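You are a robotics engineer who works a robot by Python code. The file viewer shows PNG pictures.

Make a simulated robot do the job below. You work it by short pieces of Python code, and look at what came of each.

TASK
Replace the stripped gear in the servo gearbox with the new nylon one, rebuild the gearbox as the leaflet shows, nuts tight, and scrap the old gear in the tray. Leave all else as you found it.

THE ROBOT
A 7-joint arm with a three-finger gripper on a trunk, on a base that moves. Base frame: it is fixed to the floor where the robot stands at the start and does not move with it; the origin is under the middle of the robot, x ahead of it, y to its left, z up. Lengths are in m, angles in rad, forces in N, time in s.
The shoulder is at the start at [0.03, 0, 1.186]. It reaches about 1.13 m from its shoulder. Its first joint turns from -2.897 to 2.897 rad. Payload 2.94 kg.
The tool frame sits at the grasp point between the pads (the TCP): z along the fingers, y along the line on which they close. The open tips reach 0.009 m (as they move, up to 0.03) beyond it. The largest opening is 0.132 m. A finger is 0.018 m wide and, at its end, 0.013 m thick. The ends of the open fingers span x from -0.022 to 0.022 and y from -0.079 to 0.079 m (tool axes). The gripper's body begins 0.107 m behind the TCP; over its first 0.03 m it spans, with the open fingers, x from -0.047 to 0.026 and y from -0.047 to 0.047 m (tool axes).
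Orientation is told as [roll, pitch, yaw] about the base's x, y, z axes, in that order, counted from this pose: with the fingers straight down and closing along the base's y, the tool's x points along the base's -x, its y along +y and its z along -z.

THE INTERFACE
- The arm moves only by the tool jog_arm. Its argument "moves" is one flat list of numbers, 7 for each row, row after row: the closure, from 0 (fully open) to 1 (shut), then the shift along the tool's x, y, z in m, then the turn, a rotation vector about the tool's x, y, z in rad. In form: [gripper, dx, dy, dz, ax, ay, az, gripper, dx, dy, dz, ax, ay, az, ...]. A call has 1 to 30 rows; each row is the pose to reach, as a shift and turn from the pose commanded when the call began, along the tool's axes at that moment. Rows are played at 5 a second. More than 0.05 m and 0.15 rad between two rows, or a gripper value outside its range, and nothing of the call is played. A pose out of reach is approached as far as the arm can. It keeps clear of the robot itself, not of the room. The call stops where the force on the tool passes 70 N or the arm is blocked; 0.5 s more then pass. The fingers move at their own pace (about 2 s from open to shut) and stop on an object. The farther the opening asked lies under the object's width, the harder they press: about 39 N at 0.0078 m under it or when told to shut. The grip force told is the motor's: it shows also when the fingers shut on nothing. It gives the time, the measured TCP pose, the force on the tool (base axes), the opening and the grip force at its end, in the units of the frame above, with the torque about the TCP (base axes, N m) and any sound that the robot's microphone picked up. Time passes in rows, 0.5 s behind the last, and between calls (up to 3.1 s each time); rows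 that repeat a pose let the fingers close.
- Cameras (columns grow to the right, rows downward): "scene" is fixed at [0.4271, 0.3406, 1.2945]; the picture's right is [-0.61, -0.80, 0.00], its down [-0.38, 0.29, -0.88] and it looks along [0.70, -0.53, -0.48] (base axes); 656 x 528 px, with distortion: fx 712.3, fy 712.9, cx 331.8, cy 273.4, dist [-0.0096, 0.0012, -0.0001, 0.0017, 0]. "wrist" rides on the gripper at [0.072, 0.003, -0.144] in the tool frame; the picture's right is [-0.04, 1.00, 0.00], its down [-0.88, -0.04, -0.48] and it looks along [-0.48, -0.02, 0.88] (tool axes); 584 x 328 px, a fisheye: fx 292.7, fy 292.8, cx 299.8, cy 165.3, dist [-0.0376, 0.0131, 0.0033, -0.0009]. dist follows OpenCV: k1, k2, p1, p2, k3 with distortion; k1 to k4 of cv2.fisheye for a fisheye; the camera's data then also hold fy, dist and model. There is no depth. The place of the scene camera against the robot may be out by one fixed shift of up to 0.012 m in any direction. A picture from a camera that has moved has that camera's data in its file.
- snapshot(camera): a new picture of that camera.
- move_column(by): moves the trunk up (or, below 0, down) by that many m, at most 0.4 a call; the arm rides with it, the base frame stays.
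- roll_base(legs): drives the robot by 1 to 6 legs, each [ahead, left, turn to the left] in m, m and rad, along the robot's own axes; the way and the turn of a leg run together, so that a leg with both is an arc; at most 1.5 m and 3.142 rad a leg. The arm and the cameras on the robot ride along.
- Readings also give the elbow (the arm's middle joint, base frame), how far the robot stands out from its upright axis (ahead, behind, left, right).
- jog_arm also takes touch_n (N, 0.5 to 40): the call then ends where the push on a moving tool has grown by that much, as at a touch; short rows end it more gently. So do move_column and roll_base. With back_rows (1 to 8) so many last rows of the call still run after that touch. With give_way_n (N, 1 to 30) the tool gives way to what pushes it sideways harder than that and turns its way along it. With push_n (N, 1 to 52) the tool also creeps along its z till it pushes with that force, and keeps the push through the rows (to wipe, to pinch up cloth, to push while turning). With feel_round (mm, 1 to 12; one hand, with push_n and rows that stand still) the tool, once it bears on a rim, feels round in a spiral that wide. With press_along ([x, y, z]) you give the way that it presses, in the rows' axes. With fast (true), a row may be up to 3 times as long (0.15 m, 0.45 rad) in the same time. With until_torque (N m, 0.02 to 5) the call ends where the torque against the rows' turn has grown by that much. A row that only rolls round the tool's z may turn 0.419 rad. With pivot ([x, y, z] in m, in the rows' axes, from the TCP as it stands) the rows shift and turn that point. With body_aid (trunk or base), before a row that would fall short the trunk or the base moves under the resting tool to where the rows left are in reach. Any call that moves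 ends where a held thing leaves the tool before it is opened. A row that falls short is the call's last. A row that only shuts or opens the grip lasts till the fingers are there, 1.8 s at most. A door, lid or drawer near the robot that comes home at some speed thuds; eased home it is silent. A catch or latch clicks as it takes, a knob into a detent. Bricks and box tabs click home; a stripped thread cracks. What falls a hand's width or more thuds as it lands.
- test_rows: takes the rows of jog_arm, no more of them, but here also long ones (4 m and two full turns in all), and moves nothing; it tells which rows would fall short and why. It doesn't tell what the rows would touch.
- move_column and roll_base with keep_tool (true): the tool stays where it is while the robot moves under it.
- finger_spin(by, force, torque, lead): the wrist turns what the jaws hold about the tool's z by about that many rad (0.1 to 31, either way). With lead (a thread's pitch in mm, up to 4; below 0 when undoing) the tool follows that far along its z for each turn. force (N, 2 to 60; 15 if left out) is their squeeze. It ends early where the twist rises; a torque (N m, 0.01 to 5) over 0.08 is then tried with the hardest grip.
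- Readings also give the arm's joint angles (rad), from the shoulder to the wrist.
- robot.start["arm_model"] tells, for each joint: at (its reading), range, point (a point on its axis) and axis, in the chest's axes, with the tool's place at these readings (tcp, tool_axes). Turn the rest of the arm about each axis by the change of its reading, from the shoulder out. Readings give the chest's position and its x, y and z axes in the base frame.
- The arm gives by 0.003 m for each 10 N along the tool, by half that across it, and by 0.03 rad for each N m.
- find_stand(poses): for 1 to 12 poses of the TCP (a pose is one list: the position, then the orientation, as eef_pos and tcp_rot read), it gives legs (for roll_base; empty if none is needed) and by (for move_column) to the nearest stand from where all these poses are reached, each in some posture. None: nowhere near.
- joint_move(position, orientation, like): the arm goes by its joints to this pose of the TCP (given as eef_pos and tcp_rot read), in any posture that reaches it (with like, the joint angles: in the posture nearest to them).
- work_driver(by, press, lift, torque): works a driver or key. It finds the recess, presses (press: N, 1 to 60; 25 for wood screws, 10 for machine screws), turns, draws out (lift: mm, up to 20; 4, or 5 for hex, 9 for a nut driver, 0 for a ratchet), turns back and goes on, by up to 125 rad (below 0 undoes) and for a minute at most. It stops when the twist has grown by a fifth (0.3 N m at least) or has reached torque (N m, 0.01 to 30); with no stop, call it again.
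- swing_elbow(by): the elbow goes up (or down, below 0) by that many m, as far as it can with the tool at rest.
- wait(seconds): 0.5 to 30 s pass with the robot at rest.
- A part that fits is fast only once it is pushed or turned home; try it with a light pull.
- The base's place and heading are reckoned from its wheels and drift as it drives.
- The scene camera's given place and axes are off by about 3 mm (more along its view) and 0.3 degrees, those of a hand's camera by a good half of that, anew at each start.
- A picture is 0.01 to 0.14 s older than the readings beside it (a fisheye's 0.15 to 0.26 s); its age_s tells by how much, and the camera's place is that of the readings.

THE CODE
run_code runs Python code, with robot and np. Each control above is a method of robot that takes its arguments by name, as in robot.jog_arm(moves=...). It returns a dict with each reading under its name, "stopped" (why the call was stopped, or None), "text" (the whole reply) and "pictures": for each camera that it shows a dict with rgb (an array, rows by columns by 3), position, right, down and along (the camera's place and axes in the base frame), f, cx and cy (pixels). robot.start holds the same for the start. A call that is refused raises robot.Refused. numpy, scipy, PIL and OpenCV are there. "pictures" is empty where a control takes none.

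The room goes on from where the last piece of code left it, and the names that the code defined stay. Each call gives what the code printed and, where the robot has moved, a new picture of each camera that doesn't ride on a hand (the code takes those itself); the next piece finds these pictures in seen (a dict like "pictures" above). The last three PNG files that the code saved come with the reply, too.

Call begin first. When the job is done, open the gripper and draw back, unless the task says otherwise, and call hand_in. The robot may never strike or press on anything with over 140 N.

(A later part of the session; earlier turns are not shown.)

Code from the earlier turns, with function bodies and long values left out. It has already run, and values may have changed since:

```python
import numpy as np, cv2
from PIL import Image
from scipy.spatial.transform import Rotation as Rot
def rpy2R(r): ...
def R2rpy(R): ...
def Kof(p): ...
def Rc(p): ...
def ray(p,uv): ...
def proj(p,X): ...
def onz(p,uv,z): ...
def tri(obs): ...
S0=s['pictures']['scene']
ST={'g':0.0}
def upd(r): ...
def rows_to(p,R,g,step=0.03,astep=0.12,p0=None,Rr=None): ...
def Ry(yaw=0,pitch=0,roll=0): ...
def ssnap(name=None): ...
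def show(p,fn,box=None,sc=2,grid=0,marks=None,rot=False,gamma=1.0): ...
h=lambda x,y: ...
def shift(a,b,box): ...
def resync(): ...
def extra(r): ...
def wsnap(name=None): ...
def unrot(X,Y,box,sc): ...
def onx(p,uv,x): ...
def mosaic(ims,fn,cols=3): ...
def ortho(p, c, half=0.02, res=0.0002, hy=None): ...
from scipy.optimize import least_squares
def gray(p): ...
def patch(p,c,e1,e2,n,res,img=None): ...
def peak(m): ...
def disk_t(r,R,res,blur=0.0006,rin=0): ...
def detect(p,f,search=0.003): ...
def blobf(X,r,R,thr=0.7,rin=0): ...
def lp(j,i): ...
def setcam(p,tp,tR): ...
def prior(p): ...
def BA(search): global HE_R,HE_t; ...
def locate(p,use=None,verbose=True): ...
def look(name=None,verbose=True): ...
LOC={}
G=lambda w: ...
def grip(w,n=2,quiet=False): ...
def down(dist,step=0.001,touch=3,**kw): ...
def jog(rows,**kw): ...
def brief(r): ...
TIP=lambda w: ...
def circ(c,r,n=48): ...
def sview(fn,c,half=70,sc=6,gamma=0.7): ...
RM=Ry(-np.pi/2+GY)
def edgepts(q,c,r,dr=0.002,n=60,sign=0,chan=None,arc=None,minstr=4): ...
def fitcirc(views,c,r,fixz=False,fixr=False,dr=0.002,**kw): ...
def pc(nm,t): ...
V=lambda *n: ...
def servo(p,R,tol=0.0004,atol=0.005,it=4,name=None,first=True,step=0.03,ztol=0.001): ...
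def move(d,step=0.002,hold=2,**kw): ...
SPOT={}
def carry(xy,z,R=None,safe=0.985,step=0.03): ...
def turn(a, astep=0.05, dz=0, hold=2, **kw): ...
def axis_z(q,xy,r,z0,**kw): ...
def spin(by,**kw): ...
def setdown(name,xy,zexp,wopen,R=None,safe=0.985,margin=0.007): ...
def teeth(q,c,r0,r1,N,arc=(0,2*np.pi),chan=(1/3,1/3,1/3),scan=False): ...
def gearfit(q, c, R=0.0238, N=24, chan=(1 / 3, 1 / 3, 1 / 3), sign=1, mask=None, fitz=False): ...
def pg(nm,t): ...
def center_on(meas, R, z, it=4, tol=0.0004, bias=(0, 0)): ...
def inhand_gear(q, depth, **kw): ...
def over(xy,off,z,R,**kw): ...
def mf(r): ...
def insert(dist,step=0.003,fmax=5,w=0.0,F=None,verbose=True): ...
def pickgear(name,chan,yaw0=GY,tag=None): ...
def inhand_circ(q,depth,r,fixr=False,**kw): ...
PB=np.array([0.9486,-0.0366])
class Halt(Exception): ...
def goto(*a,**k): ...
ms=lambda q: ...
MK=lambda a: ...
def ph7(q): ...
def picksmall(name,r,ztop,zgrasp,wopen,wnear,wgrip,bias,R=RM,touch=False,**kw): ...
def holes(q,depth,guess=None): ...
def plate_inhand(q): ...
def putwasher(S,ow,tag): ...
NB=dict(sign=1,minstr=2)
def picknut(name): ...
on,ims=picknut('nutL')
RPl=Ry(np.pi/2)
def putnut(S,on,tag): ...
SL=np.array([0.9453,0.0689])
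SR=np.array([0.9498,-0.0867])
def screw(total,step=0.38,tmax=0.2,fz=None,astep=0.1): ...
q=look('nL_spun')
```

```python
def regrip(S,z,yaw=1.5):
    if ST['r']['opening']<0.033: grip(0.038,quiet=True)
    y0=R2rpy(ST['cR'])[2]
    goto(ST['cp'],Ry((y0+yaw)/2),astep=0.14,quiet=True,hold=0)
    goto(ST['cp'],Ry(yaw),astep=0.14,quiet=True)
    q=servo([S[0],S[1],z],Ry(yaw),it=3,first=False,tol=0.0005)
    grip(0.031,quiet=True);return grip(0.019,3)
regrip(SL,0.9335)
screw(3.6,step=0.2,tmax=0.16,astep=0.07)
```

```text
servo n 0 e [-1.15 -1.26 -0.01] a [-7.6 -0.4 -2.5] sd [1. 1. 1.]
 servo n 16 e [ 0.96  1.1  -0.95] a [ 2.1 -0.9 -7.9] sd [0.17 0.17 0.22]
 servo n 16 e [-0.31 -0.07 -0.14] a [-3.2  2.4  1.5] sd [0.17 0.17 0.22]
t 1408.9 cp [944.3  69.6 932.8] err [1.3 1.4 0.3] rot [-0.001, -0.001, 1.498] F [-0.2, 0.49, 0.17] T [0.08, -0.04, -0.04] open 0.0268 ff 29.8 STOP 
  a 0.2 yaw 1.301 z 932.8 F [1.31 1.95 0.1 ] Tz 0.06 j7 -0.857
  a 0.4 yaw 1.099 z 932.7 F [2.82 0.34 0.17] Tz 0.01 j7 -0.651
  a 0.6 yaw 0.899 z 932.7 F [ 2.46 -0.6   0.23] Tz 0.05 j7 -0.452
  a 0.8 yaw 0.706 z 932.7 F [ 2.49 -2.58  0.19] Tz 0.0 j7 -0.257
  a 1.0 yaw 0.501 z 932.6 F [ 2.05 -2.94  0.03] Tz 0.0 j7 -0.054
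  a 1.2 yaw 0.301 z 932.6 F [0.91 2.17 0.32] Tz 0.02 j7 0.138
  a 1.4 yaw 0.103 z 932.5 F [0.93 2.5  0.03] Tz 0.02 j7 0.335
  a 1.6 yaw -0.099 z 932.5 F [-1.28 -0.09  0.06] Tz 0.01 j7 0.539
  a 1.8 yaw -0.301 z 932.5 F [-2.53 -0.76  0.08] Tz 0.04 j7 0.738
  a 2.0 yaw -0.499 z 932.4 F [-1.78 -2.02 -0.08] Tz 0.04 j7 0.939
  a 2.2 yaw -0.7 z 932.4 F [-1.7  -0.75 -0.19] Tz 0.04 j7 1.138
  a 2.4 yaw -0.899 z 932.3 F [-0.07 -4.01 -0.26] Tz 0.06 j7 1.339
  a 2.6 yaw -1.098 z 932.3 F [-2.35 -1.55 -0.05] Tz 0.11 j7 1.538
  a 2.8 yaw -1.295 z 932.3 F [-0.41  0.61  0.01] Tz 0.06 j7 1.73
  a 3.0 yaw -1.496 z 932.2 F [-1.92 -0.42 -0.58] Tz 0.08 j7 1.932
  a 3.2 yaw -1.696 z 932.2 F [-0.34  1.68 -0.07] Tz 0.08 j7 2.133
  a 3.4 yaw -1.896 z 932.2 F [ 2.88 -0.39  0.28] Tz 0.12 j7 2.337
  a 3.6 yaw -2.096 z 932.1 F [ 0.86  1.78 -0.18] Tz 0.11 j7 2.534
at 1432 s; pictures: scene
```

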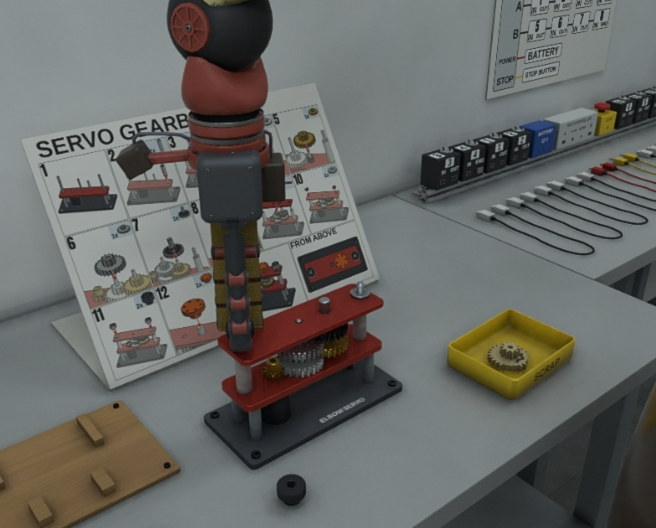

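```python
regrip(SL,0.933,yaw=0.6)
screw(2.4,step=0.08,tmax=0.27,astep=0.04)
```

```text
servo n 20 e [ 0.64 -0.44  0.44] a [-7.9  0.1 -2. ] sd [0.2  0.15 0.24]
 servo n 21 e [ 0.35 -0.13  0.12] a [-4.8 -1.4 -0.1] sd [0.16 0.14 0.21]
t 1441.8 cp [945.2  68.8 932.5] err [-0.6  0.   0.9] rot [-0.003, 0.0, 0.602] F [-1.09, 0.88, 0.72] T [0.03, 0.03, 0.03] open 0.0272 ff 37.7 STOP 
  a 0.08 yaw 0.528 z 932.5 F [-1.5  -0.75 -0.03] Tz 0.16 j7 -0.077
  a 0.16 yaw 0.45 z 932.5 F [-1.67 -0.79  0.11] Tz 0.14 j7 0.0
  a 0.24 yaw 0.367 z 932.5 F [-1.78 -0.73 -0.28] Tz 0.09 j7 0.084
  a 0.32 yaw 0.292 z 932.4 F [-0.28  2.42  0.12] Tz 0.22 j7 0.155
  a 0.4 yaw 0.207 z 932.4 F [0.54 2.7  0.34] Tz 0.12 j7 0.239
  a 0.48 yaw 0.129 z 932.4 F [ 0.22  2.65 -0.24] Tz 0.14 j7 0.314
  a 0.56 yaw 0.046 z 932.4 F [0.58 3.1  0.07] Tz 0.2 j7 0.396
  a 0.64 yaw -0.028 z 932.4 F [-1.6   0.08 -0.04] Tz 0.19 j7 0.473
  a 0.72 yaw -0.11 z 932.4 F [-2.13 -1.49  1.95] Tz 0.19 j7 0.553
  a 0.8 yaw -0.189 z 932.3 F [ 2.42 -0.9   1.98] Tz 0.19 j7 0.635
  a 0.88 yaw -0.269 z 932.3 F [1.63 1.37 2.16] Tz 0.21 j7 0.714
  a 0.96 yaw -0.351 z 932.3 F [-0.39  0.31  3.28] Tz 0.22 j7 0.794
  a 1.04 yaw -0.421 z 932.3 F [-1.07  0.11  2.45] Tz 0.37 j7 0.864
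at 1456 s; pictures: scene
```

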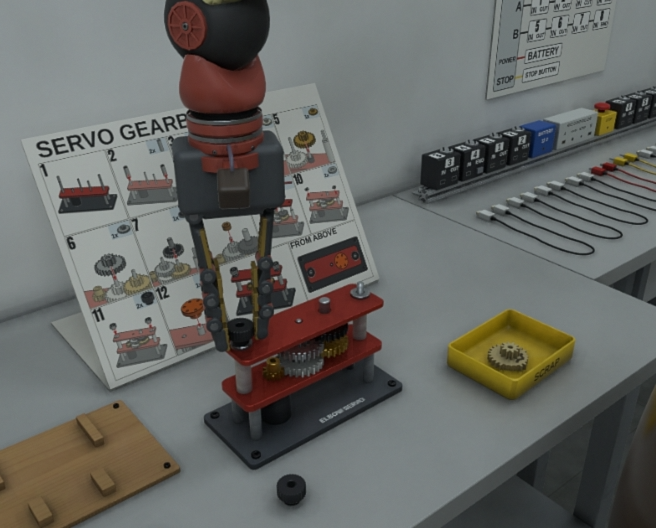

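```python
screw(0.03,step=0.01,tmax=0.45,astep=0.01)
grip(0.030,quiet=True);grip(0.041)
q=look('nL_done');print(axis_z(q,SL,0.0046,0.917,dr=0.0015,**NB))
move([0,0,0.035],step=0.006,quiet=True)
a=sview(None,[*SL,0.91],50,6)
on,ims=picknut('nutR')
mosaic([a]+ims,'a.png',3)
```

```text
a 0.01 yaw -0.436 z 932.3 F [ 1.44 -1.41  0.68] Tz 0.3 j7 0.876
  a 0.02 yaw -0.438 z 932.3 F [-1.73 -1.37  2.4 ] Tz 0.52 j7 0.878
t 1461.3 cp [944.6  69.7 932.3] err [ 0.9  0.2 -0.4] rot [-0.002, 0.005, -0.436] F [0.2, -0.13, -0.2] T [0.03, 0.01, 0.01] open 0.0415 ff 0.1 STOP 
loc n 10 / 11 tp [945.   69.3 932.9] -cp [ 0.4 -0.4  0.6] sd [0.27 0.18 0.34] rpy [-0.002   0.0051 -0.4365]
(np.float64(917.19), array([0.06, 0.13, 0.01]), (32, 43))
t 1468.2 cp [840.  85. 845.] err [-0.3 -1.8  1.1] rot [-0.001, 0.008, -1.537] F [0.01, -0.07, -0.55] T [0.02, -0.05, 0.02] open 0.0415 ff 0.1 STOP 
nutR [841.12  83.96 798.6 ] 4.75 (58, 60)
 centre e [0.72 0.53 0.  ] tp [840.1  83.2 845.2] rpy [-8.0000e-04  6.8000e-03 -1.5388e+00]
 centre e [-0.4  -0.19  0.  ] tp [841.3  84.1 835.4] rpy [ 2.0000e-04  6.2000e-03 -1.5392e+00]
 centre e [-0.36 -0.15  0.  ] tp [841.3  84.1 835.4] rpy [ 3.0000e-04  6.2000e-03 -1.5392e+00]
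 centre e [-0.8  -0.06  0.  ] tp [841.3  84.  815.2] rpy [-1.0000e-04  7.0000e-03 -1.5407e+00]
 centre e [ 0.16 -0.26  0.  ] tp [840.9  84.3 815.6] rpy [ 1.5000e-03  4.3000e-03 -1.5396e+00]
t 1473.7 cp [839.8  85.3 815. ] err [1.9 0.9 0.9] rot [-0.004, 0.002, -1.54] F [0.08, -0.25, 0.67] T [-0.01, -0.02, -0.03] open 0.0273 ff 38.0 STOP 
z [0.8156 0.8154 0.8157] depth 0.01696937038891433
t 1475.8 cp [839.8  85.3 830. ] err [ 0.9 -0.6  0.1] rot [-0.004, 0.002, -1.54] F [-0.03, 0.16, -0.08] T [0.0, 0.0, 0.01] open 0.0273 ff 36.8 STOP 
(array([0.00015837, 0.00016132, 0.01696937]), np.float64(0.004893932219433252), (58, 60))
(array([0.00024082, 0.0001717 , 0.01696937]), np.float64(0.004975873629588408), (50, 56))
at 1476 s; pictures: scene, a.png
```

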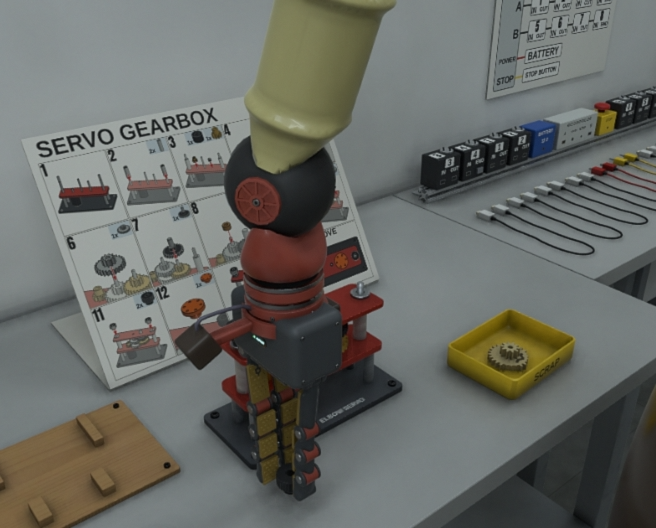

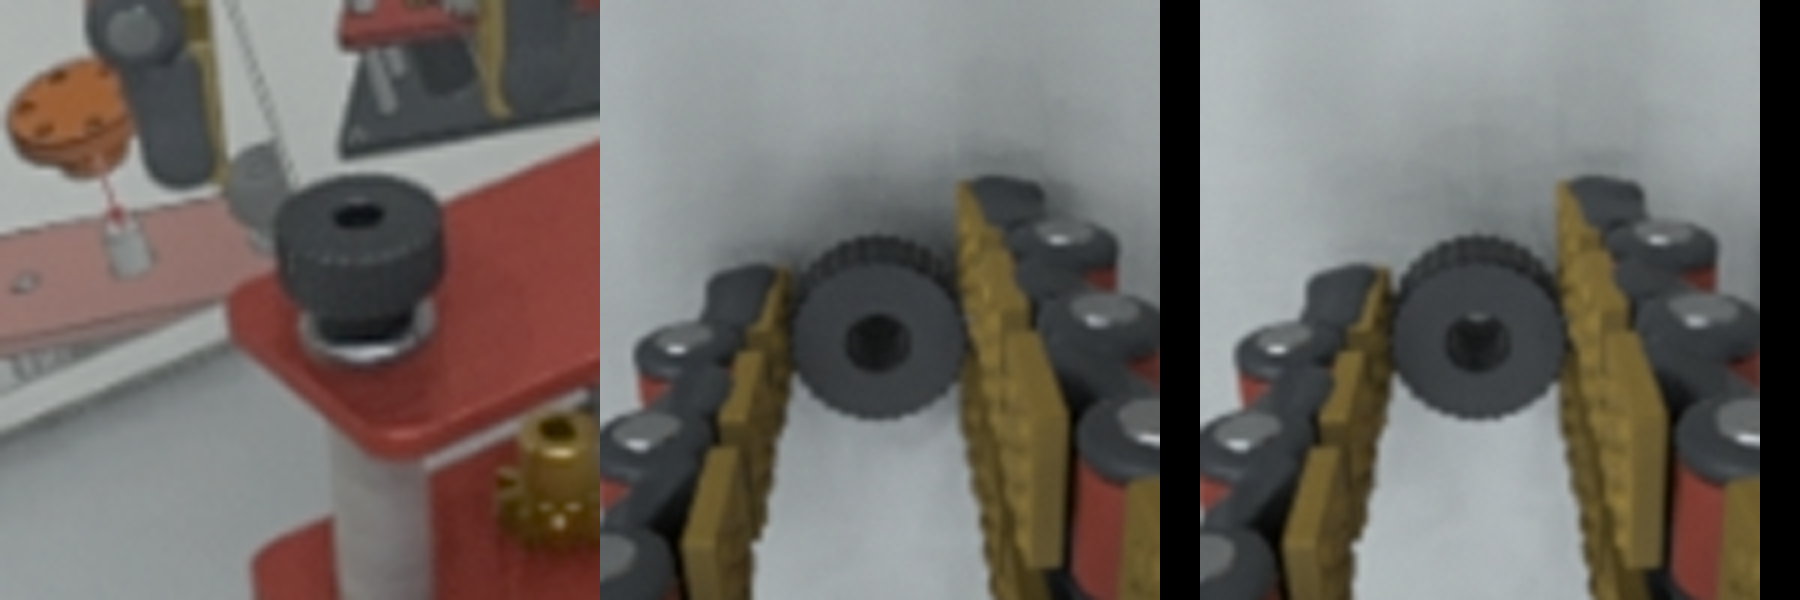

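```python
ST['off']=np.array([0.0,0.0003,0.0003])
ims=putnut(SR,on,'nR')
mosaic(ims,'a.png',2)
ztop=LOC['nR_seat']['tp'][2]-on[2]
if 0.9205<ztop<0.9240:
    screw(3.7,fz=3.5)
    q=look();print('nut top z',q['tp'][2]-on[2])
    r=move([0,0,0.0025],step=0.001,hold=3);q=look();print('nut top z',q['tp'][2]-on[2])
```

```text
servo n 22 e [-1.11  0.02 -0.16] a [-4.8 -0.4 -1.2] sd [0.18 0.17 0.22]
 servo n 22 e [-0.2  -0.13 -0.96] a [-4.4  0.2 -0.6] sd [0.18 0.17 0.23]
 servo n 21 e [-0.16  1.21 -0.37] a [-4.7  0.  -0.6] sd [0.18 0.17 0.24]
 servo n 21 e [ 0.42 -0.26  0.22] a [-4.7  0.3 -1.2] sd [0.18 0.17 0.23]
 servo n 21 e [-0.08 -0.43 -0.21] a [-5.   0.1 -0.9] sd [0.18 0.17 0.23]
 servo n 20 e [-0.4  -0.71  0.37] a [ 1.6  5.1 -1.3] sd [0.18 0.18 0.23]
 servo n 21 e [ 1.03 -0.07 -0.32] a [ 1.4  4.7 -1.4] sd [0.18 0.17 0.24]
 servo n 21 e [-0.62 -0.43  0.24] a [-3.2 -2.7 -1.2] sd [0.18 0.17 0.23]
(array([ 1.40828856e-04, -4.93770446e-05,  1.69693704e-02]), np.float64(0.004725270187386201), (31, 60)) 0.0273 37.7
t 1492.2 cp [949.3 -86.2 946.9] err [ 1.   0.6 -0.1] rot [0.004, -0.003, 1.572] F [-0.01, 0.13, 0.15] T [-0.02, 0.0, -0.01] open 0.0273 ff 37.2 STOP 
  z 945.9 xy [949.3 -86.2] F [ 0.18  0.13 -0.05] T [0.0, 0.0, 0.01] 
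  z 944.9 xy [949.3 -86.2] F [-0.25 -0.42 -0.18] T [-0.01, 0.02, 0.0] 
  z 943.9 xy [949.3 -86.2] F [ 0.19  0.22 -0.58] T [0.01, 0.01, 0.0] 
  z 942.9 xy [949.3 -86.2] F [ 0.05  0.02 -0.16] T [-0.02, -0.03, -0.02] 
  z 941.9 xy [949.3 -86.2] F [ 0.11  0.01 -0.04] T [0.0, 0.01, 0.02] 
  z 940.9 xy [949.3 -86.2] F [-0.09 -0.03  0.22] T [0.03, 0.01, 0.01] 
  z 939.9 xy [949.3 -86.2] F [-0.35  0.98 -0.1 ] T [0.06, 0.0, -0.01] 
  z 938.9 xy [949.3 -86.1] F [-1.43  1.47 -0.48] T [0.05, -0.02, -0.03] 
  z 937.9 xy [949.1 -85.9] F [ 0.19 -1.72  1.59] T [-0.01, 0.05, -0.05] 
  z 936.9 xy [949.1 -86.1] F [-1.    0.55  4.61] T [-0.02, 0.09, 0.0] 
loc n 21 / 22 tp [950.  -86.5 939.6] -cp [ 0.9 -0.3  2.7] sd [0.17 0.15 0.23] rpy [ 0.0045 -0.0025  1.5717]
nut top z 0.922669359050113
  a 0.38 yaw 1.195 z 937.0 F [ 1.06 -0.85  3.82] Tz 0.05 j7 -1.051
  a 0.76 yaw 0.819 z 937.0 F [-0.83  1.61  4.23] Tz 0.02 j7 -0.681
  a 1.14 yaw 0.433 z 937.0 F [ 0.08 -3.7   4.5 ] Tz 0.0 j7 -0.29
  a 1.52 yaw 0.058 z 937.1 F [-0.62 -3.08  4.36] Tz -0.01 j7 0.08
  a 1.9 yaw -0.324 z 937.1 F [-1.72 -1.47  2.21] Tz 0.03 j7 0.452
  a 2.28 yaw -0.707 z 936.9 F [ 0.38 -0.85  3.79] Tz 0.04 j7 0.831
  a 2.66 yaw -1.082 z 936.8 F [-3.23 -0.94  4.9 ] Tz -0.02 j7 1.21
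  a 3.04 yaw -1.464 z 937.0 F [-3.27 -1.45  4.57] Tz 0.01 j7 1.595
  a 3.42 yaw -1.848 z 937.1 F [-2.85 -1.21  4.15] Tz 0.0 j7 1.988
  a 3.7 yaw -2.124 z 937.1 F [-1.76  1.9   3.85] Tz 0.01 j7 2.264
loc n 6 / 6 tp [949.9 -87.1 937.2] -cp [ 1.8 -0.1  0.1] sd [0.36 0.32 0.48] rpy [ 0.0078  0.0108 -2.1275]
nut top z 0.9202679139063021
t 1519.3 cp [948.1 -87.1 939.6] err [ 1.8  0.8 -0. ] rot [0.007, 0.016, -2.124] F [0.91, 2.95, -3.81] T [0.02, -0.09, 0.02] open 0.0273 ff 37.7 STOP 
loc n 6 / 6 tp [950.  -87.2 937.2] -cp [ 1.8 -0.1 -2.4] sd [0.37 0.33 0.5 ] rpy [ 0.0076  0.0124 -2.1275]
nut top z 0.9201946762688928
at 1519 s; pictures: scene, a.png
```

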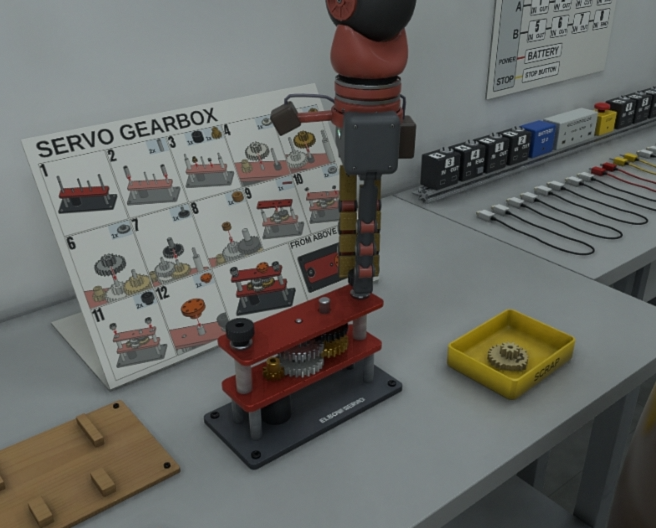

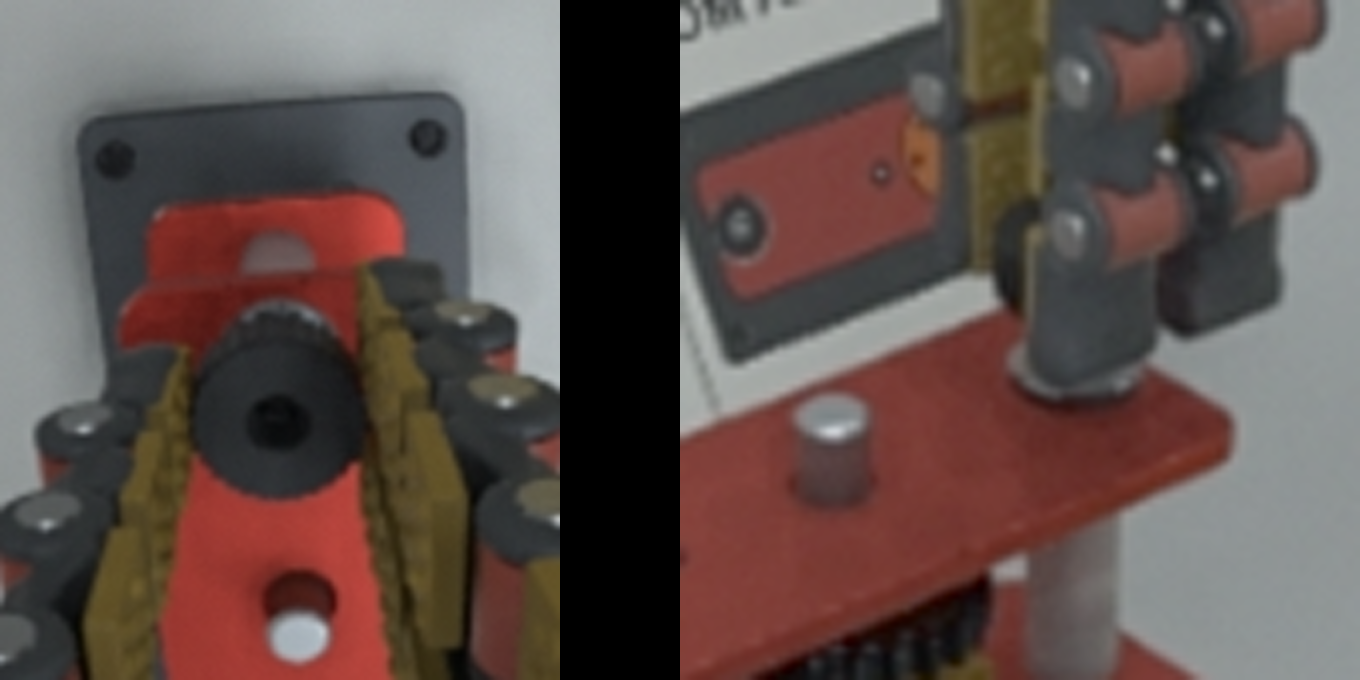

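```python
move([0,0,-0.0015],hold=2)
grip(0.038)
goto(ST['cp'],Ry(-0.6),astep=0.14,quiet=True)
ST['off']=np.array([0.0,0.0003,0.0])
q=servo([SR[0],SR[1],0.9365],Ry(0.3),it=3)
r=spin(18,force=15,lead=1.25)
q=look('nR_spun');print(axis_z(q,SR,0.0046,0.918,dr=0.0015,**NB))
regrip(SR,0.9335)
ok=screw(3.6,step=0.2,tmax=0.15,astep=0.07)
```

```text
t 1520.0 cp [948.1 -87.1 938.1] err [1.8 0.8 1.5] rot [0.007, 0.016, -2.126] F [0.54, 3.08, -1.52] T [0.02, -0.02, 0.02] open 0.0273 ff 37.5 STOP 
t 1521.0 cp [948.1 -87.1 938.1] err [1.8 0.2 1.9] rot [0.008, 0.012, -2.126] F [-0.08, 1.16, -1.15] T [-0.05, 0.01, 0.01] open 0.0377 ff 0.1 STOP 
 servo n 14 e [-1.13 -0.03 -0.42] a [-5.7  2.5 -4.3] sd [0.21 0.14 0.25]
 servo n 14 e [ 0.38 -0.12 -0.55] a [-4.9  2.1 -5.2] sd [0.21 0.13 0.24]
 servo n 14 e [-0.15 -0.27  0.41] a [-3.9  0.6  4.1] sd [0.19 0.14 0.23]
  >> mean force: [0.01, 0.77, -0.58]
  >> fingers rolled: 17.994
  >> strokes: 7
t 1585.7 cp [948.6 -86.1 932.5] err [0. 0. 0.] rot [0.003, -0.009, -2.0] F [0.01, 0.77, -0.58] T [-0.01, -0.02, 0.02] open 0.0406 ff 0.0 STOP 
loc n 7 / 7 tp [949.5 -86.8 932. ] -cp [ 0.9 -0.7 -0.5] sd [0.34 0.29 0.43] rpy [ 0.0049 -0.0101 -2.0013]
(np.float64(917.84), array([ 0.27, -0.13, -0.  ]), (29, 45))
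 servo n 21 e [-0.21 -0.26 -0.64] a [-5.9  1.3 -4.2] sd [0.15 0.16 0.22]
 servo n 21 e [ 1.34 -0.28  0.48] a [-5.5  2.1 -0.7] sd [0.15 0.17 0.23]
 servo n 21 e [0.49 0.15 0.07] a [ 0.7  6.9 -1.1] sd [0.15 0.15 0.23]
t 1595.8 cp [949.3 -86.5 932.3] err [ 0.5 -0.6 -0.5] rot [0.0, 0.009, 1.498] F [-1.07, -0.06, 0.79] T [-0.01, 0.02, 0.05] open 0.0268 ff 37.7 STOP 
  a 0.2 yaw 1.303 z 932.2 F [-2.27 -0.96  0.08] Tz -0.05 j7 -1.136
  a 0.4 yaw 1.099 z 932.2 F [ 0.18 -3.53  0.06] Tz -0.01 j7 -0.934
  a 0.6 yaw 0.902 z 932.1 F [-1.25 -1.58  0.01] Tz -0.03 j7 -0.74
  a 0.8 yaw 0.694 z 932.1 F [-1.    3.2   0.23] Tz 0.03 j7 -0.541
  a 1.0 yaw 0.497 z 932.1 F [-1.99  0.12  0.01] Tz -0.02 j7 -0.34
  a 1.2 yaw 0.294 z 932.0 F [-0.24  2.77 -0.17] Tz 0.06 j7 -0.145
  a 1.4 yaw 0.098 z 932.0 F [ 2.47  0.51 -0.24] Tz 0.04 j7 0.056
  a 1.6 yaw -0.107 z 931.9 F [ 1.27 -2.69 -0.02] Tz 0.08 j7 0.262
  a 1.8 yaw -0.295 z 931.9 F [-1.6  -0.59 -0.2 ] Tz 0.03 j7 0.449
  a 2.0 yaw -0.499 z 931.9 F [-1.9  -0.51  0.39] Tz 0.05 j7 0.648
  a 2.2 yaw -0.699 z 931.8 F [-0.87  1.77  0.07] Tz 0.03 j7 0.841
  a 2.4 yaw -0.898 z 931.8 F [-1.49  0.03 -0.08] Tz 0.03 j7 1.042
  a 2.6 yaw -1.097 z 931.7 F [2.15 0.36 0.68] Tz 0.05 j7 1.241
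  a 2.8 yaw -1.298 z 931.7 F [0.52 3.03 0.06] Tz 0.07 j7 1.438
  a 3.0 yaw -1.496 z 931.7 F [-0.82  0.21  0.05] Tz 0.06 j7 1.639
  a 3.2 yaw -1.698 z 931.6 F [-1.67 -0.24 -3.13] Tz 0.08 j7 1.841
  a 3.4 yaw -1.9 z 931.6 F [ 0.16  2.98 -3.57] Tz 0.11 j7 2.044
  a 3.6 yaw -2.101 z 931.5 F [ 0.46  3.02 -3.77] Tz 0.11 j7 2.244
at 1620 s; pictures: scene
```

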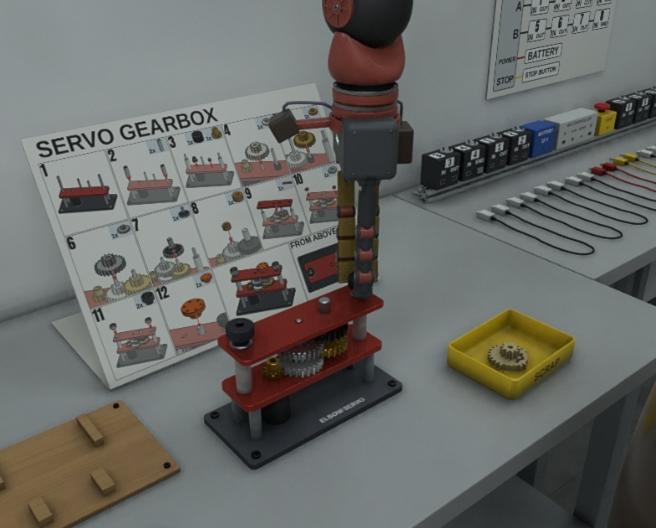

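```python
regrip(SR,0.933,yaw=0.6)
screw(0.9,step=0.15,tmax=0.27,astep=0.05)
ok=screw(1.5,step=0.05,tmax=0.30,astep=0.03)
if not ok and ST['r']['ft_torque'][2]<0.45: screw(0.06,step=0.01,tmax=0.45,astep=0.01)
```

```text
servo n 1 e [0.52 1.61 0.84] a [1.2 3.4 0.8] sd [0.47 0.43 0.86]
 servo n 14 e [ 1.2  -1.08 -0.25] a [2.2 4.8 3. ] sd [0.19 0.14 0.23]
 servo n 14 e [-0.71 -0.63 -0.88] a [-2.8 -3.7  3.9] sd [0.19 0.14 0.23]
t 1630.6 cp [949.9 -85.2 932.1] err [-0.6 -1.8  2.2] rot [0.002, 0.002, 0.598] F [0.72, -2.0, 0.79] T [-0.01, 0.02, 0.0] open 0.0272 ff 37.7 STOP 
  a 0.15 yaw 0.453 z 932.1 F [-0.61 -5.4   2.14] Tz 0.12 j7 -0.298
  a 0.3 yaw 0.307 z 932.1 F [-1.19 -1.86  2.13] Tz 0.15 j7 -0.155
  a 0.45 yaw 0.157 z 932.0 F [ 0.43 -3.91  1.59] Tz 0.21 j7 -0.009
  a 0.6 yaw 0.006 z 932.0 F [-1.52 -2.21  2.17] Tz 0.17 j7 0.131
  a 0.75 yaw -0.145 z 932.0 F [-0.61  1.37  2.13] Tz 0.14 j7 0.278
  a 0.9 yaw -0.292 z 931.9 F [0.04 2.77 1.91] Tz 0.16 j7 0.428
  a 0.05 yaw -0.347 z 931.9 F [-1.23 -0.06  2.33] Tz 0.24 j7 0.482
  a 0.1 yaw -0.395 z 931.9 F [-1.92 -0.79  2.05] Tz 0.17 j7 0.529
  a 0.15 yaw -0.443 z 931.9 F [-2.3  -1.12  2.34] Tz 0.22 j7 0.576
  a 0.2 yaw -0.492 z 931.9 F [-2.47 -0.98  2.03] Tz 0.24 j7 0.623
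  a 0.25 yaw -0.547 z 931.9 F [-0.43 -3.43  1.44] Tz 0.2 j7 0.682
  a 0.3 yaw -0.588 z 931.9 F [0.13 1.63 1.6 ] Tz 0.4 j7 0.721
  a 0.01 yaw -0.591 z 931.9 F [0.1  3.49 1.36] Tz 0.42 j7 0.723
  a 0.02 yaw -0.61 z 931.9 F [ 1.11 -1.42  2.13] Tz 0.39 j7 0.75
  a 0.03 yaw -0.619 z 931.9 F [0.83 1.68 1.85] Tz 0.37 j7 0.754
  a 0.04 yaw -0.622 z 931.9 F [0.57 3.78 2.35] Tz 0.36 j7 0.761
  a 0.05 yaw -0.639 z 931.9 F [ 1.25 -1.26  1.88] Tz 0.33 j7 0.784
  a 0.06 yaw -0.649 z 931.9 F [1.41 0.83 1.71] Tz 0.33 j7 0.789
at 1652 s; pictures: scene
```

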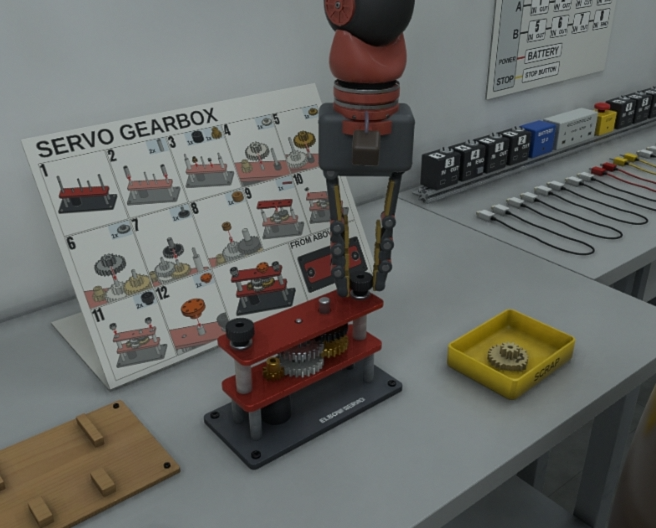

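```python
def knurl(q,N=None):
    c=[*SR,0.912]
    yaw=R2rpy(q['tR'])[2];a0=yaw+np.pi
    return {n:teeth(q,c,0.0134,0.0137,n,arc=(a0-0.7,a0+0.7)) for n in ((24,30,32,36,40) if N is None else (N,))}
qa=look();print(knurl(qa))
r=jog([[1.0,0,0,0,0,0,0]]*3);brief(r)
screw(0.08,step=0.02,tmax=0.6,astep=0.01)
qb=look();print(knurl(qb))
mosaic([ortho(k,[*SR,0.912],0.02,0.00006)[0] for k in (qa,qb)],'a.png',2)
im=np.array(Image.open('a.png'));Image.fromarray((255*(im/255.)**0.5).astype(np.uint8)).save('a.png')
```

```text
loc n 16 / 16 tp [949.2 -86.4 934.2] -cp [ 0.1 -0.5  2.3] sd [0.21 0.2  0.33] rpy [ 7.700e-03 -5.000e-04 -6.475e-01]
{24: (np.float64(6.31), np.float64(0.2)), 30: (np.float64(0.73), np.float64(0.3)), 32: (np.float64(11.16), np.float64(0.5)), 36: (np.float64(6.18), np.float64(0.2)), 40: (np.float64(5.7), np.float64(0.2))}
t 1652.4 cp [949.1 -85.9 931.9] err [-0.3 -0.2  1.8] rot [0.01, -0.002, -0.649] F [0.84, 2.36, 1.88] T [0.02, -0.08, 0.35] open 0.0272 ff 37.5 STOP 
  a 0.02 yaw -0.666 z 931.9 F [-0.5  -0.6   2.44] Tz 0.4 j7 0.813
  a 0.04 yaw -0.684 z 931.9 F [-1.14 -1.36  2.04] Tz 0.38 j7 0.836
  a 0.06 yaw -0.709 z 931.9 F [ 1.94 -0.13  1.27] Tz 0.41 j7 0.853
  a 0.08 yaw -0.728 z 931.9 F [-1.24 -0.46  2.44] Tz 0.39 j7 0.88
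loc n 15 / 15 tp [949.4 -86.4 933.8] -cp [ 0.2 -0.6  1.9] sd [0.24 0.2  0.33] rpy [ 0.0037 -0.0012 -0.7276]
{24: (np.float64(6.93), np.float64(0.4)), 30: (np.float64(0.81), np.float64(0.4)), 32: (np.float64(10.43), np.float64(0.4)), 36: (np.float64(7.22), np.float64(0.3)), 40: (np.float64(6.49), np.float64(0.1))}
at 1657 s; pictures: scene, a.png
```

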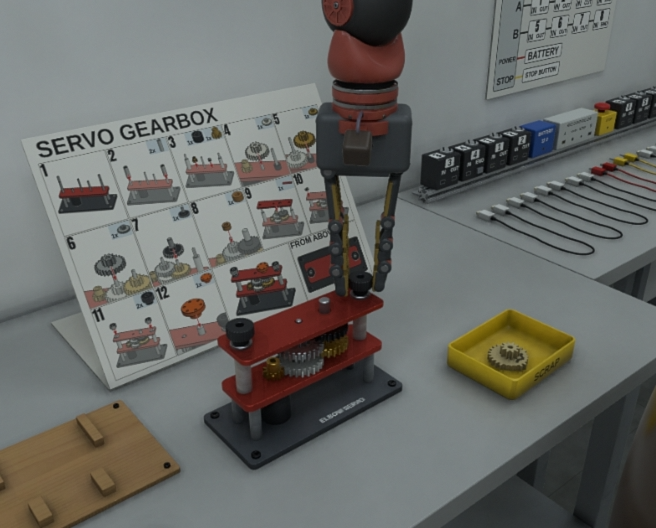

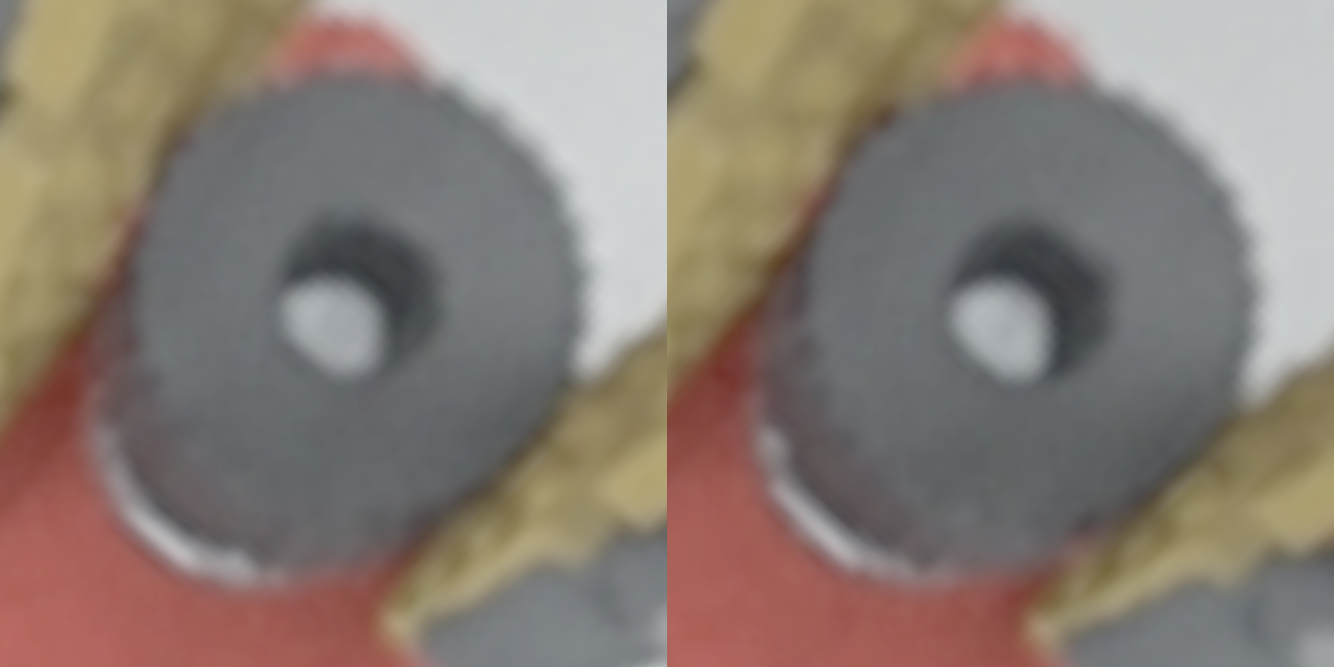

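```python
for k in (qa,qb):
    c=fitcirc([k],[*SR,0.917],0.0137,fixz=True,sign=1,arc=(-1.6,0.1),dr=0.001,fixr=True)[0]
    print(np.round(c*1000,2),{n:teeth(k,[*SR,0.917],0.0133,0.0141,n,arc=(-1.5,-0.35)) for n in (24,28,30,32,36,40)})
grip(0.030,quiet=True);grip(0.041)
q=look('nR_done');print(axis_z(q,SR,0.0046,0.917,dr=0.0015,**NB))
move([0,0,0.04],step=0.006,quiet=True)
goto([0.948,-0.05,0.975],RM,quiet=True)
q=look('before_horn');pc('shaft',fitcirc([q],[*PB,0.9065],0.0055,fixz=True,sign=-1,dr=0.0015))
sp=ssnap()
for nm,bx in [('nutL',(224,314,256,340)),('nutR',(346,268,375,292)),('plate pin',(290,313,307,327))]: print(nm,shift(S0,sp,bx))
```

```text
[949.92 -86.53 917.  ] {24: (np.float64(14.28), np.float64(1.4)), 28: (np.float64(10.21), np.float64(2.2)), 30: (np.float64(6.14), np.float64(3.5)), 32: (np.float64(2.36), np.float64(3.3)), 36: (np.float64(4.28), np.float64(0.6)), 40: (np.float64(4.78), np.float64(0.7))}
[949.76 -86.55 917.  ] {24: (np.float64(9.2), np.float64(1.1)), 28: (np.float64(9.12), np.float64(2.8)), 30: (np.float64(4.61), np.float64(3.6)), 32: (np.float64(0.85), np.float64(3.0)), 36: (np.float64(1.18), np.float64(0.2)), 40: (np.float64(4.49), np.float64(0.4))}
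t 1659.6 cp [949.2 -85.8 931.9] err [-0.9 -1.5  3.1] rot [0.001, 0.0, -0.736] F [0.11, 0.16, -0.12] T [-0.02, 0.03, 0.0] open 0.0409 ff 0.0 STOP 
loc n 14 / 14 tp [949.4 -86.3 934. ] -cp [ 0.2 -0.5  2.1] sd [0.24 0.2  0.32] rpy [ 1.300e-03 -2.000e-04 -7.369e-01]
(np.float64(917.48), array([0.05, 0.07, 0.02]), (39, 45))
loc n 19 / 19 tp [948.2 -50.5 976.2] -cp [ 0.2 -0.5  1.2] sd [0.21 0.27 0.31] rpy [ 8.0000e-04 -2.0000e-03 -1.5397e+00]
shaft [948.05 -36.14 906.5 ] 5.1 (48, 60)
nutL [-0.01  0.09]
nutR [0.   0.12]
plate pin [ 0.18 -0.01]
at 1664 s; pictures: scene
```

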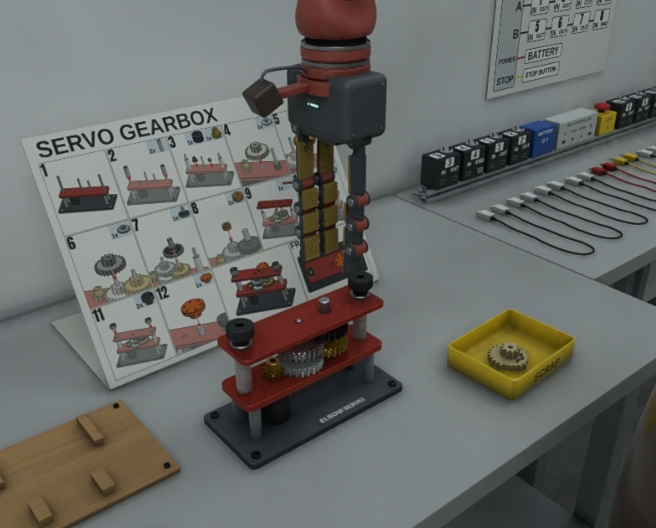

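```python
OR=dict(sign=-1,chan=[0.75,0,-0.65])
def hornholes(q,c,ang0=91.5):
    pts=[]
    for k in range(6):
        a=np.radians(ang0+60*k);f=blobf([c[0]+0.016*np.cos(a),c[1]+0.016*np.sin(a),c[2]],0.002,0.0036,thr=0.5)
        uv=detect(q,f,0.0025)
        if uv is not None: pts.append((a,uv))
    def res(x):
        X=np.array([[x[0]+0.016*np.cos(a+x[3]),x[1]+0.016*np.sin(a+x[3]),x[2]] for a,_ in pts])
        return (proj(q,X)-np.array([u for _,u in pts])).ravel()
    o=least_squares(res,np.r_[c,0],x_scale=0.001);return o.x,len(pts),np.abs(o.fun).max()
def inhand_horn(q,depth=0.018):
    Rz=Ry(-np.pi/2);qq=setcam(q,np.zeros(3),Rz);x,n,e=hornholes(qq,np.array([0,0,-depth]),90)
    return Rz.T@x[:3],np.degrees(x[3]),n,e
for nm in ('h_held','h_up','horn_down'): print(nm,inhand_horn(LOC[nm]),inhand_circ(LOC[nm],0.0181,0.0218,dr=0.002,**OR))
p0=SPOT['horn'][0]
grip(0.058,quiet=True)
carry(p0[:2],0.845,RM,safe=0.975)
q=look(verbose=False);c=np.array([q['tp'][0],q['tp'][1],0.7975])
c=fitcirc([q],c,0.0218,fixz=True,dr=0.004,**OR)[0];print(c,hornholes(q,c))
ms=lambda q:fitcirc([q],c,0.0218,fixz=True,dr=0.002,**OR)[0]
q,c=center_on(ms,RM,0.836,it=2,bias=(0.0002,0))
q,c=center_on(ms,RM,0.8152,it=5,bias=(0.0002,0),tol=0.0003)
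grip(0.047,quiet=True);r=grip(0.035,3)
q0=look('horn_held2',verbose=False)
r=move([0,0,0.015],step=0.002)
q=look('horn_up2',verbose=False)
for k in (q0,q): print(inhand_horn(k),inhand_circ(k,0.0181,0.0218,dr=0.002,**OR))
mosaic([show(k,None,(230,60,370,210),4) for k in (LOC['h_up'],q0,q)],'a.png',3)
```

```text
h_held (array([0.0001017 , 0.00014056, 0.01777785]), np.float64(-0.002620946942748219), 6, np.float64(0.29955929949099414)) (array([ 0.00023639, -0.00012265,  0.0181    ]), np.float64(0.02193715382212759), (35, 47))
h_up (array([-0.00020839,  0.00012676,  0.0181599 ]), np.float64(0.023916610977278464), 6, np.float64(0.32219119206348523)) (array([ 0.00031343, -0.00043559,  0.0181    ]), np.float64(0.022140124749084705), (23, 42))
horn_down (array([0.00018059, 0.00015747, 0.01503431]), np.float64(0.06786300305157864), 6, np.float64(0.24519215577100795)) (array([-6.81702472e-04,  5.04723397e-05,  1.81000000e-02]), np.float64(0.02221187191670427), (43, 60))
t 1670.4 cp [850. 220. 845.] err [ 1.8 -2.5  1.1] rot [0.001, 0.004, -1.539] F [0.11, 0.12, -0.28] T [0.01, 0.02, 0.01] open 0.0579 ff 0.1 STOP 
[0.85041011 0.21816763 0.7975    ] (array([0.85050724, 0.21908332, 0.8018319 , 0.00653101]), 6, np.float64(0.3842481886206883))
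 centre e [-1.7   0.36  0.  ] tp [852.  217.6 845.9] rpy [ 5.00e-04  4.00e-03 -1.54e+00]
 centre e [ 0.78 -0.57  0.  ] tp [850.  218.8 837.3] rpy [ 0.0018  0.002  -1.5406]
 centre e [ 0.76 -0.56  0.  ] tp [850.  218.8 837.3] rpy [ 0.0018  0.0019 -1.5406]
 centre e [ 0.51 -0.35  0.  ] tp [850.3 218.4 816.8] rpy [ 1.4000e-03  2.2000e-03 -1.5407e+00]
 centre e [ 0.23 -0.72  0.  ] tp [850.3 218.6 816.7] rpy [ 1.3000e-03  3.1000e-03 -1.5404e+00]
 centre e [ 0.23 -0.65  0.  ] tp [850.3 218.6 816.7] rpy [ 1.4000e-03  3.1000e-03 -1.5404e+00]
 centre e [-0.3   0.75  0.  ] tp [850.8 217.3 816.9] rpy [ 1.0000e-03  3.2000e-03 -1.5407e+00]
t 1677.4 cp [849.7 218.6 815.2] err [0.7 0.1 2.7] rot [-0.002, 0.001, -1.539] F [0.07, 0.12, 0.01] T [0.01, 0.0, 0.0] open 0.0427 ff 30.8 STOP 
t 1679.5 cp [849.7 218.6 830.2] err [ 1.5 -0.7  1.8] rot [-0.002, 0.001, -1.539] F [-0.36, 0.13, -0.24] T [0.0, 0.0, 0.0] open 0.0427 ff 30.1 STOP 
(array([0.0010028 , 0.00014284, 0.01696057]), np.float64(-0.0036436644173064147), 6, np.float64(0.22667274892603473)) (array([1.07146486e-03, 3.63183983e-05, 1.81000000e-02]), np.float64(0.021982906415704776), (38, 60))
(array([0.0005484 , 0.00011259, 0.01752101]), np.float64(0.0425097861247553), 6, np.float64(0.39570415214367927)) (array([0.00137974, 0.00034275, 0.0181    ]), np.float64(0.022086710332738832), (30, 60))
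at 1680 s; pictures: scene, a.png
```

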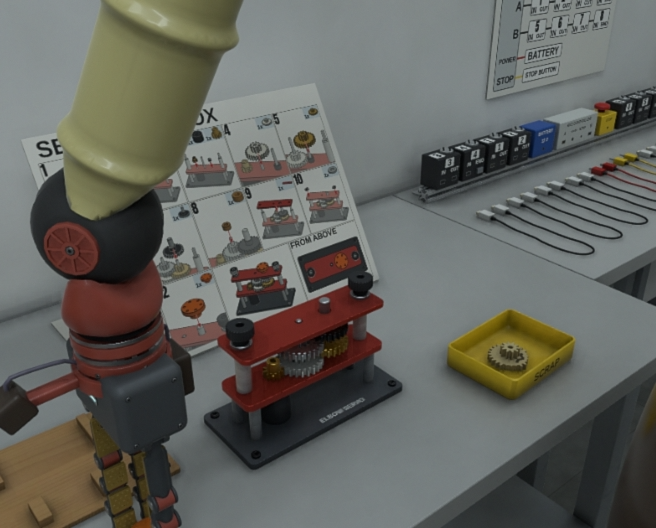

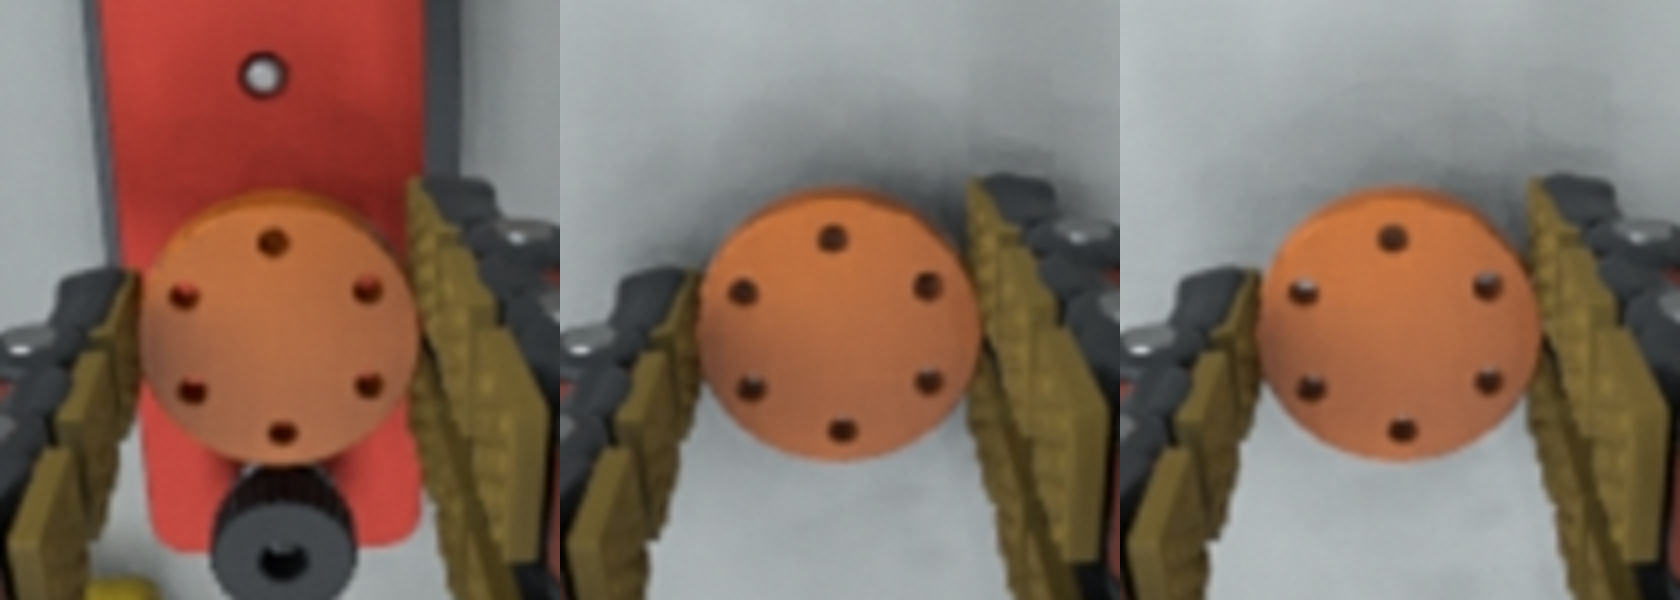

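```python
OH=np.array([0.0008,0.00014,0.037]);SHXY=np.array([0.94835,-0.0364])
goto([ST['cp'][0],ST['cp'][1],0.985],step=0.015,quiet=True)
ST['off']=np.array([0.0,0.0005,-0.001])
goto([SHXY[0],SHXY[1],0.985],RM,step=0.02,quiet=True)
q=over(SHXY,OH,0.96,RM,step=0.006,it=2)
print(inhand_horn(q),ST['r']['opening'],ST['r']['finger_force']);assert ST['r']['finger_force']>20
q=over(SHXY,OH,0.947,RM,step=0.005,it=6,tol=0.0003,name='h_over')
print(inhand_horn(q))
r=move([0,0,0],hold=2)
ok=insert(0.016,step=0.001,fmax=4,w=0.2)
q=look('h_in');o=inhand_horn(q);print(o,'top z',q['tp'][2]-o[0][2])
mosaic([show(q,None,(230,40,370,210),4),sview(None,[*SHXY,0.91],50,6.8)],'a.png',2)
```

```text
servo n 17 e [-1.1   0.54 -0.54] a [ 0.7 -1.3 -2. ] sd [0.2  0.28 0.34]
 servo n 17 e [-0.33  0.13  0.21] a [ 0.8 -0.9 -2. ] sd [0.2  0.28 0.34]
(array([0.00053968, 0.00011078, 0.01774395]), np.float64(0.021086183790532106), 6, np.float64(0.3810745346114288)) 0.0427 29.9
 servo n 17 e [ 0.01 -0.67  0.32] a [ 1.  -2.5 -2.2] sd [0.19 0.27 0.33]
 servo n 17 e [-0.17 -0.6  -0.16] a [ 0.7 -1.6 -2. ] sd [0.19 0.26 0.34]
 servo n 17 e [ 0.07  0.18 -0.6 ] a [ 0.4 -1.5 -2. ] sd [0.19 0.26 0.33]
(array([0.0007332 , 0.00012546, 0.01746227]), np.float64(0.06679892240003939), 6, np.float64(0.2685891680595205))
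t 1691.4 cp [946.8 -37.1 945.9] err [0.7 0.1 3. ] rot [-0.002, 0.001, -1.539] F [-0.04, -0.14, -0.29] T [-0.01, -0.01, -0.02] open 0.0427 ff 30.3 STOP 
  z 944.9 xy [946.8 -37.1] F [-0.04 -0.11 -0.06] T [-0.02, -0.01, -0.03] 
  z 943.9 xy [946.8 -37.1] F [-0.13 -0.16 -0.11] T [-0.03, 0.0, 0.01] 
  z 942.9 xy [946.8 -37.1] F [-0.01  0.33  0.08] T [-0.05, -0.04, -0.02] 
  z 941.9 xy [946.8 -37.1] F [-0.09 -0.18 -0.41] T [0.01, 0.0, 0.0] 
  z 940.9 xy [946.8 -37.1] F [1.24 0.21 0.6 ] T [0.05, -0.1, -0.06] 
  z 939.9 xy [947.  -37.1] F [0.07 0.88 3.21] T [0.05, -0.02, 0.0] 
  z 939.2 xy [947. -37.] F [0.54 2.03 3.86] T [0.1, -0.02, 0.01] 
loc n 17 / 17 tp [947.8 -38.  942.5] -cp [ 0.9 -1.   3.3] sd [0.19 0.26 0.35] rpy [ 3.00e-04  2.10e-03 -1.54e+00]
(array([0.00083069, 0.00013783, 0.01734447]), np.float64(0.2055246678800671), 6, np.float64(0.1831033926297323)) top z 0.9251502878493495
at 1699 s; pictures: scene, a.png
```

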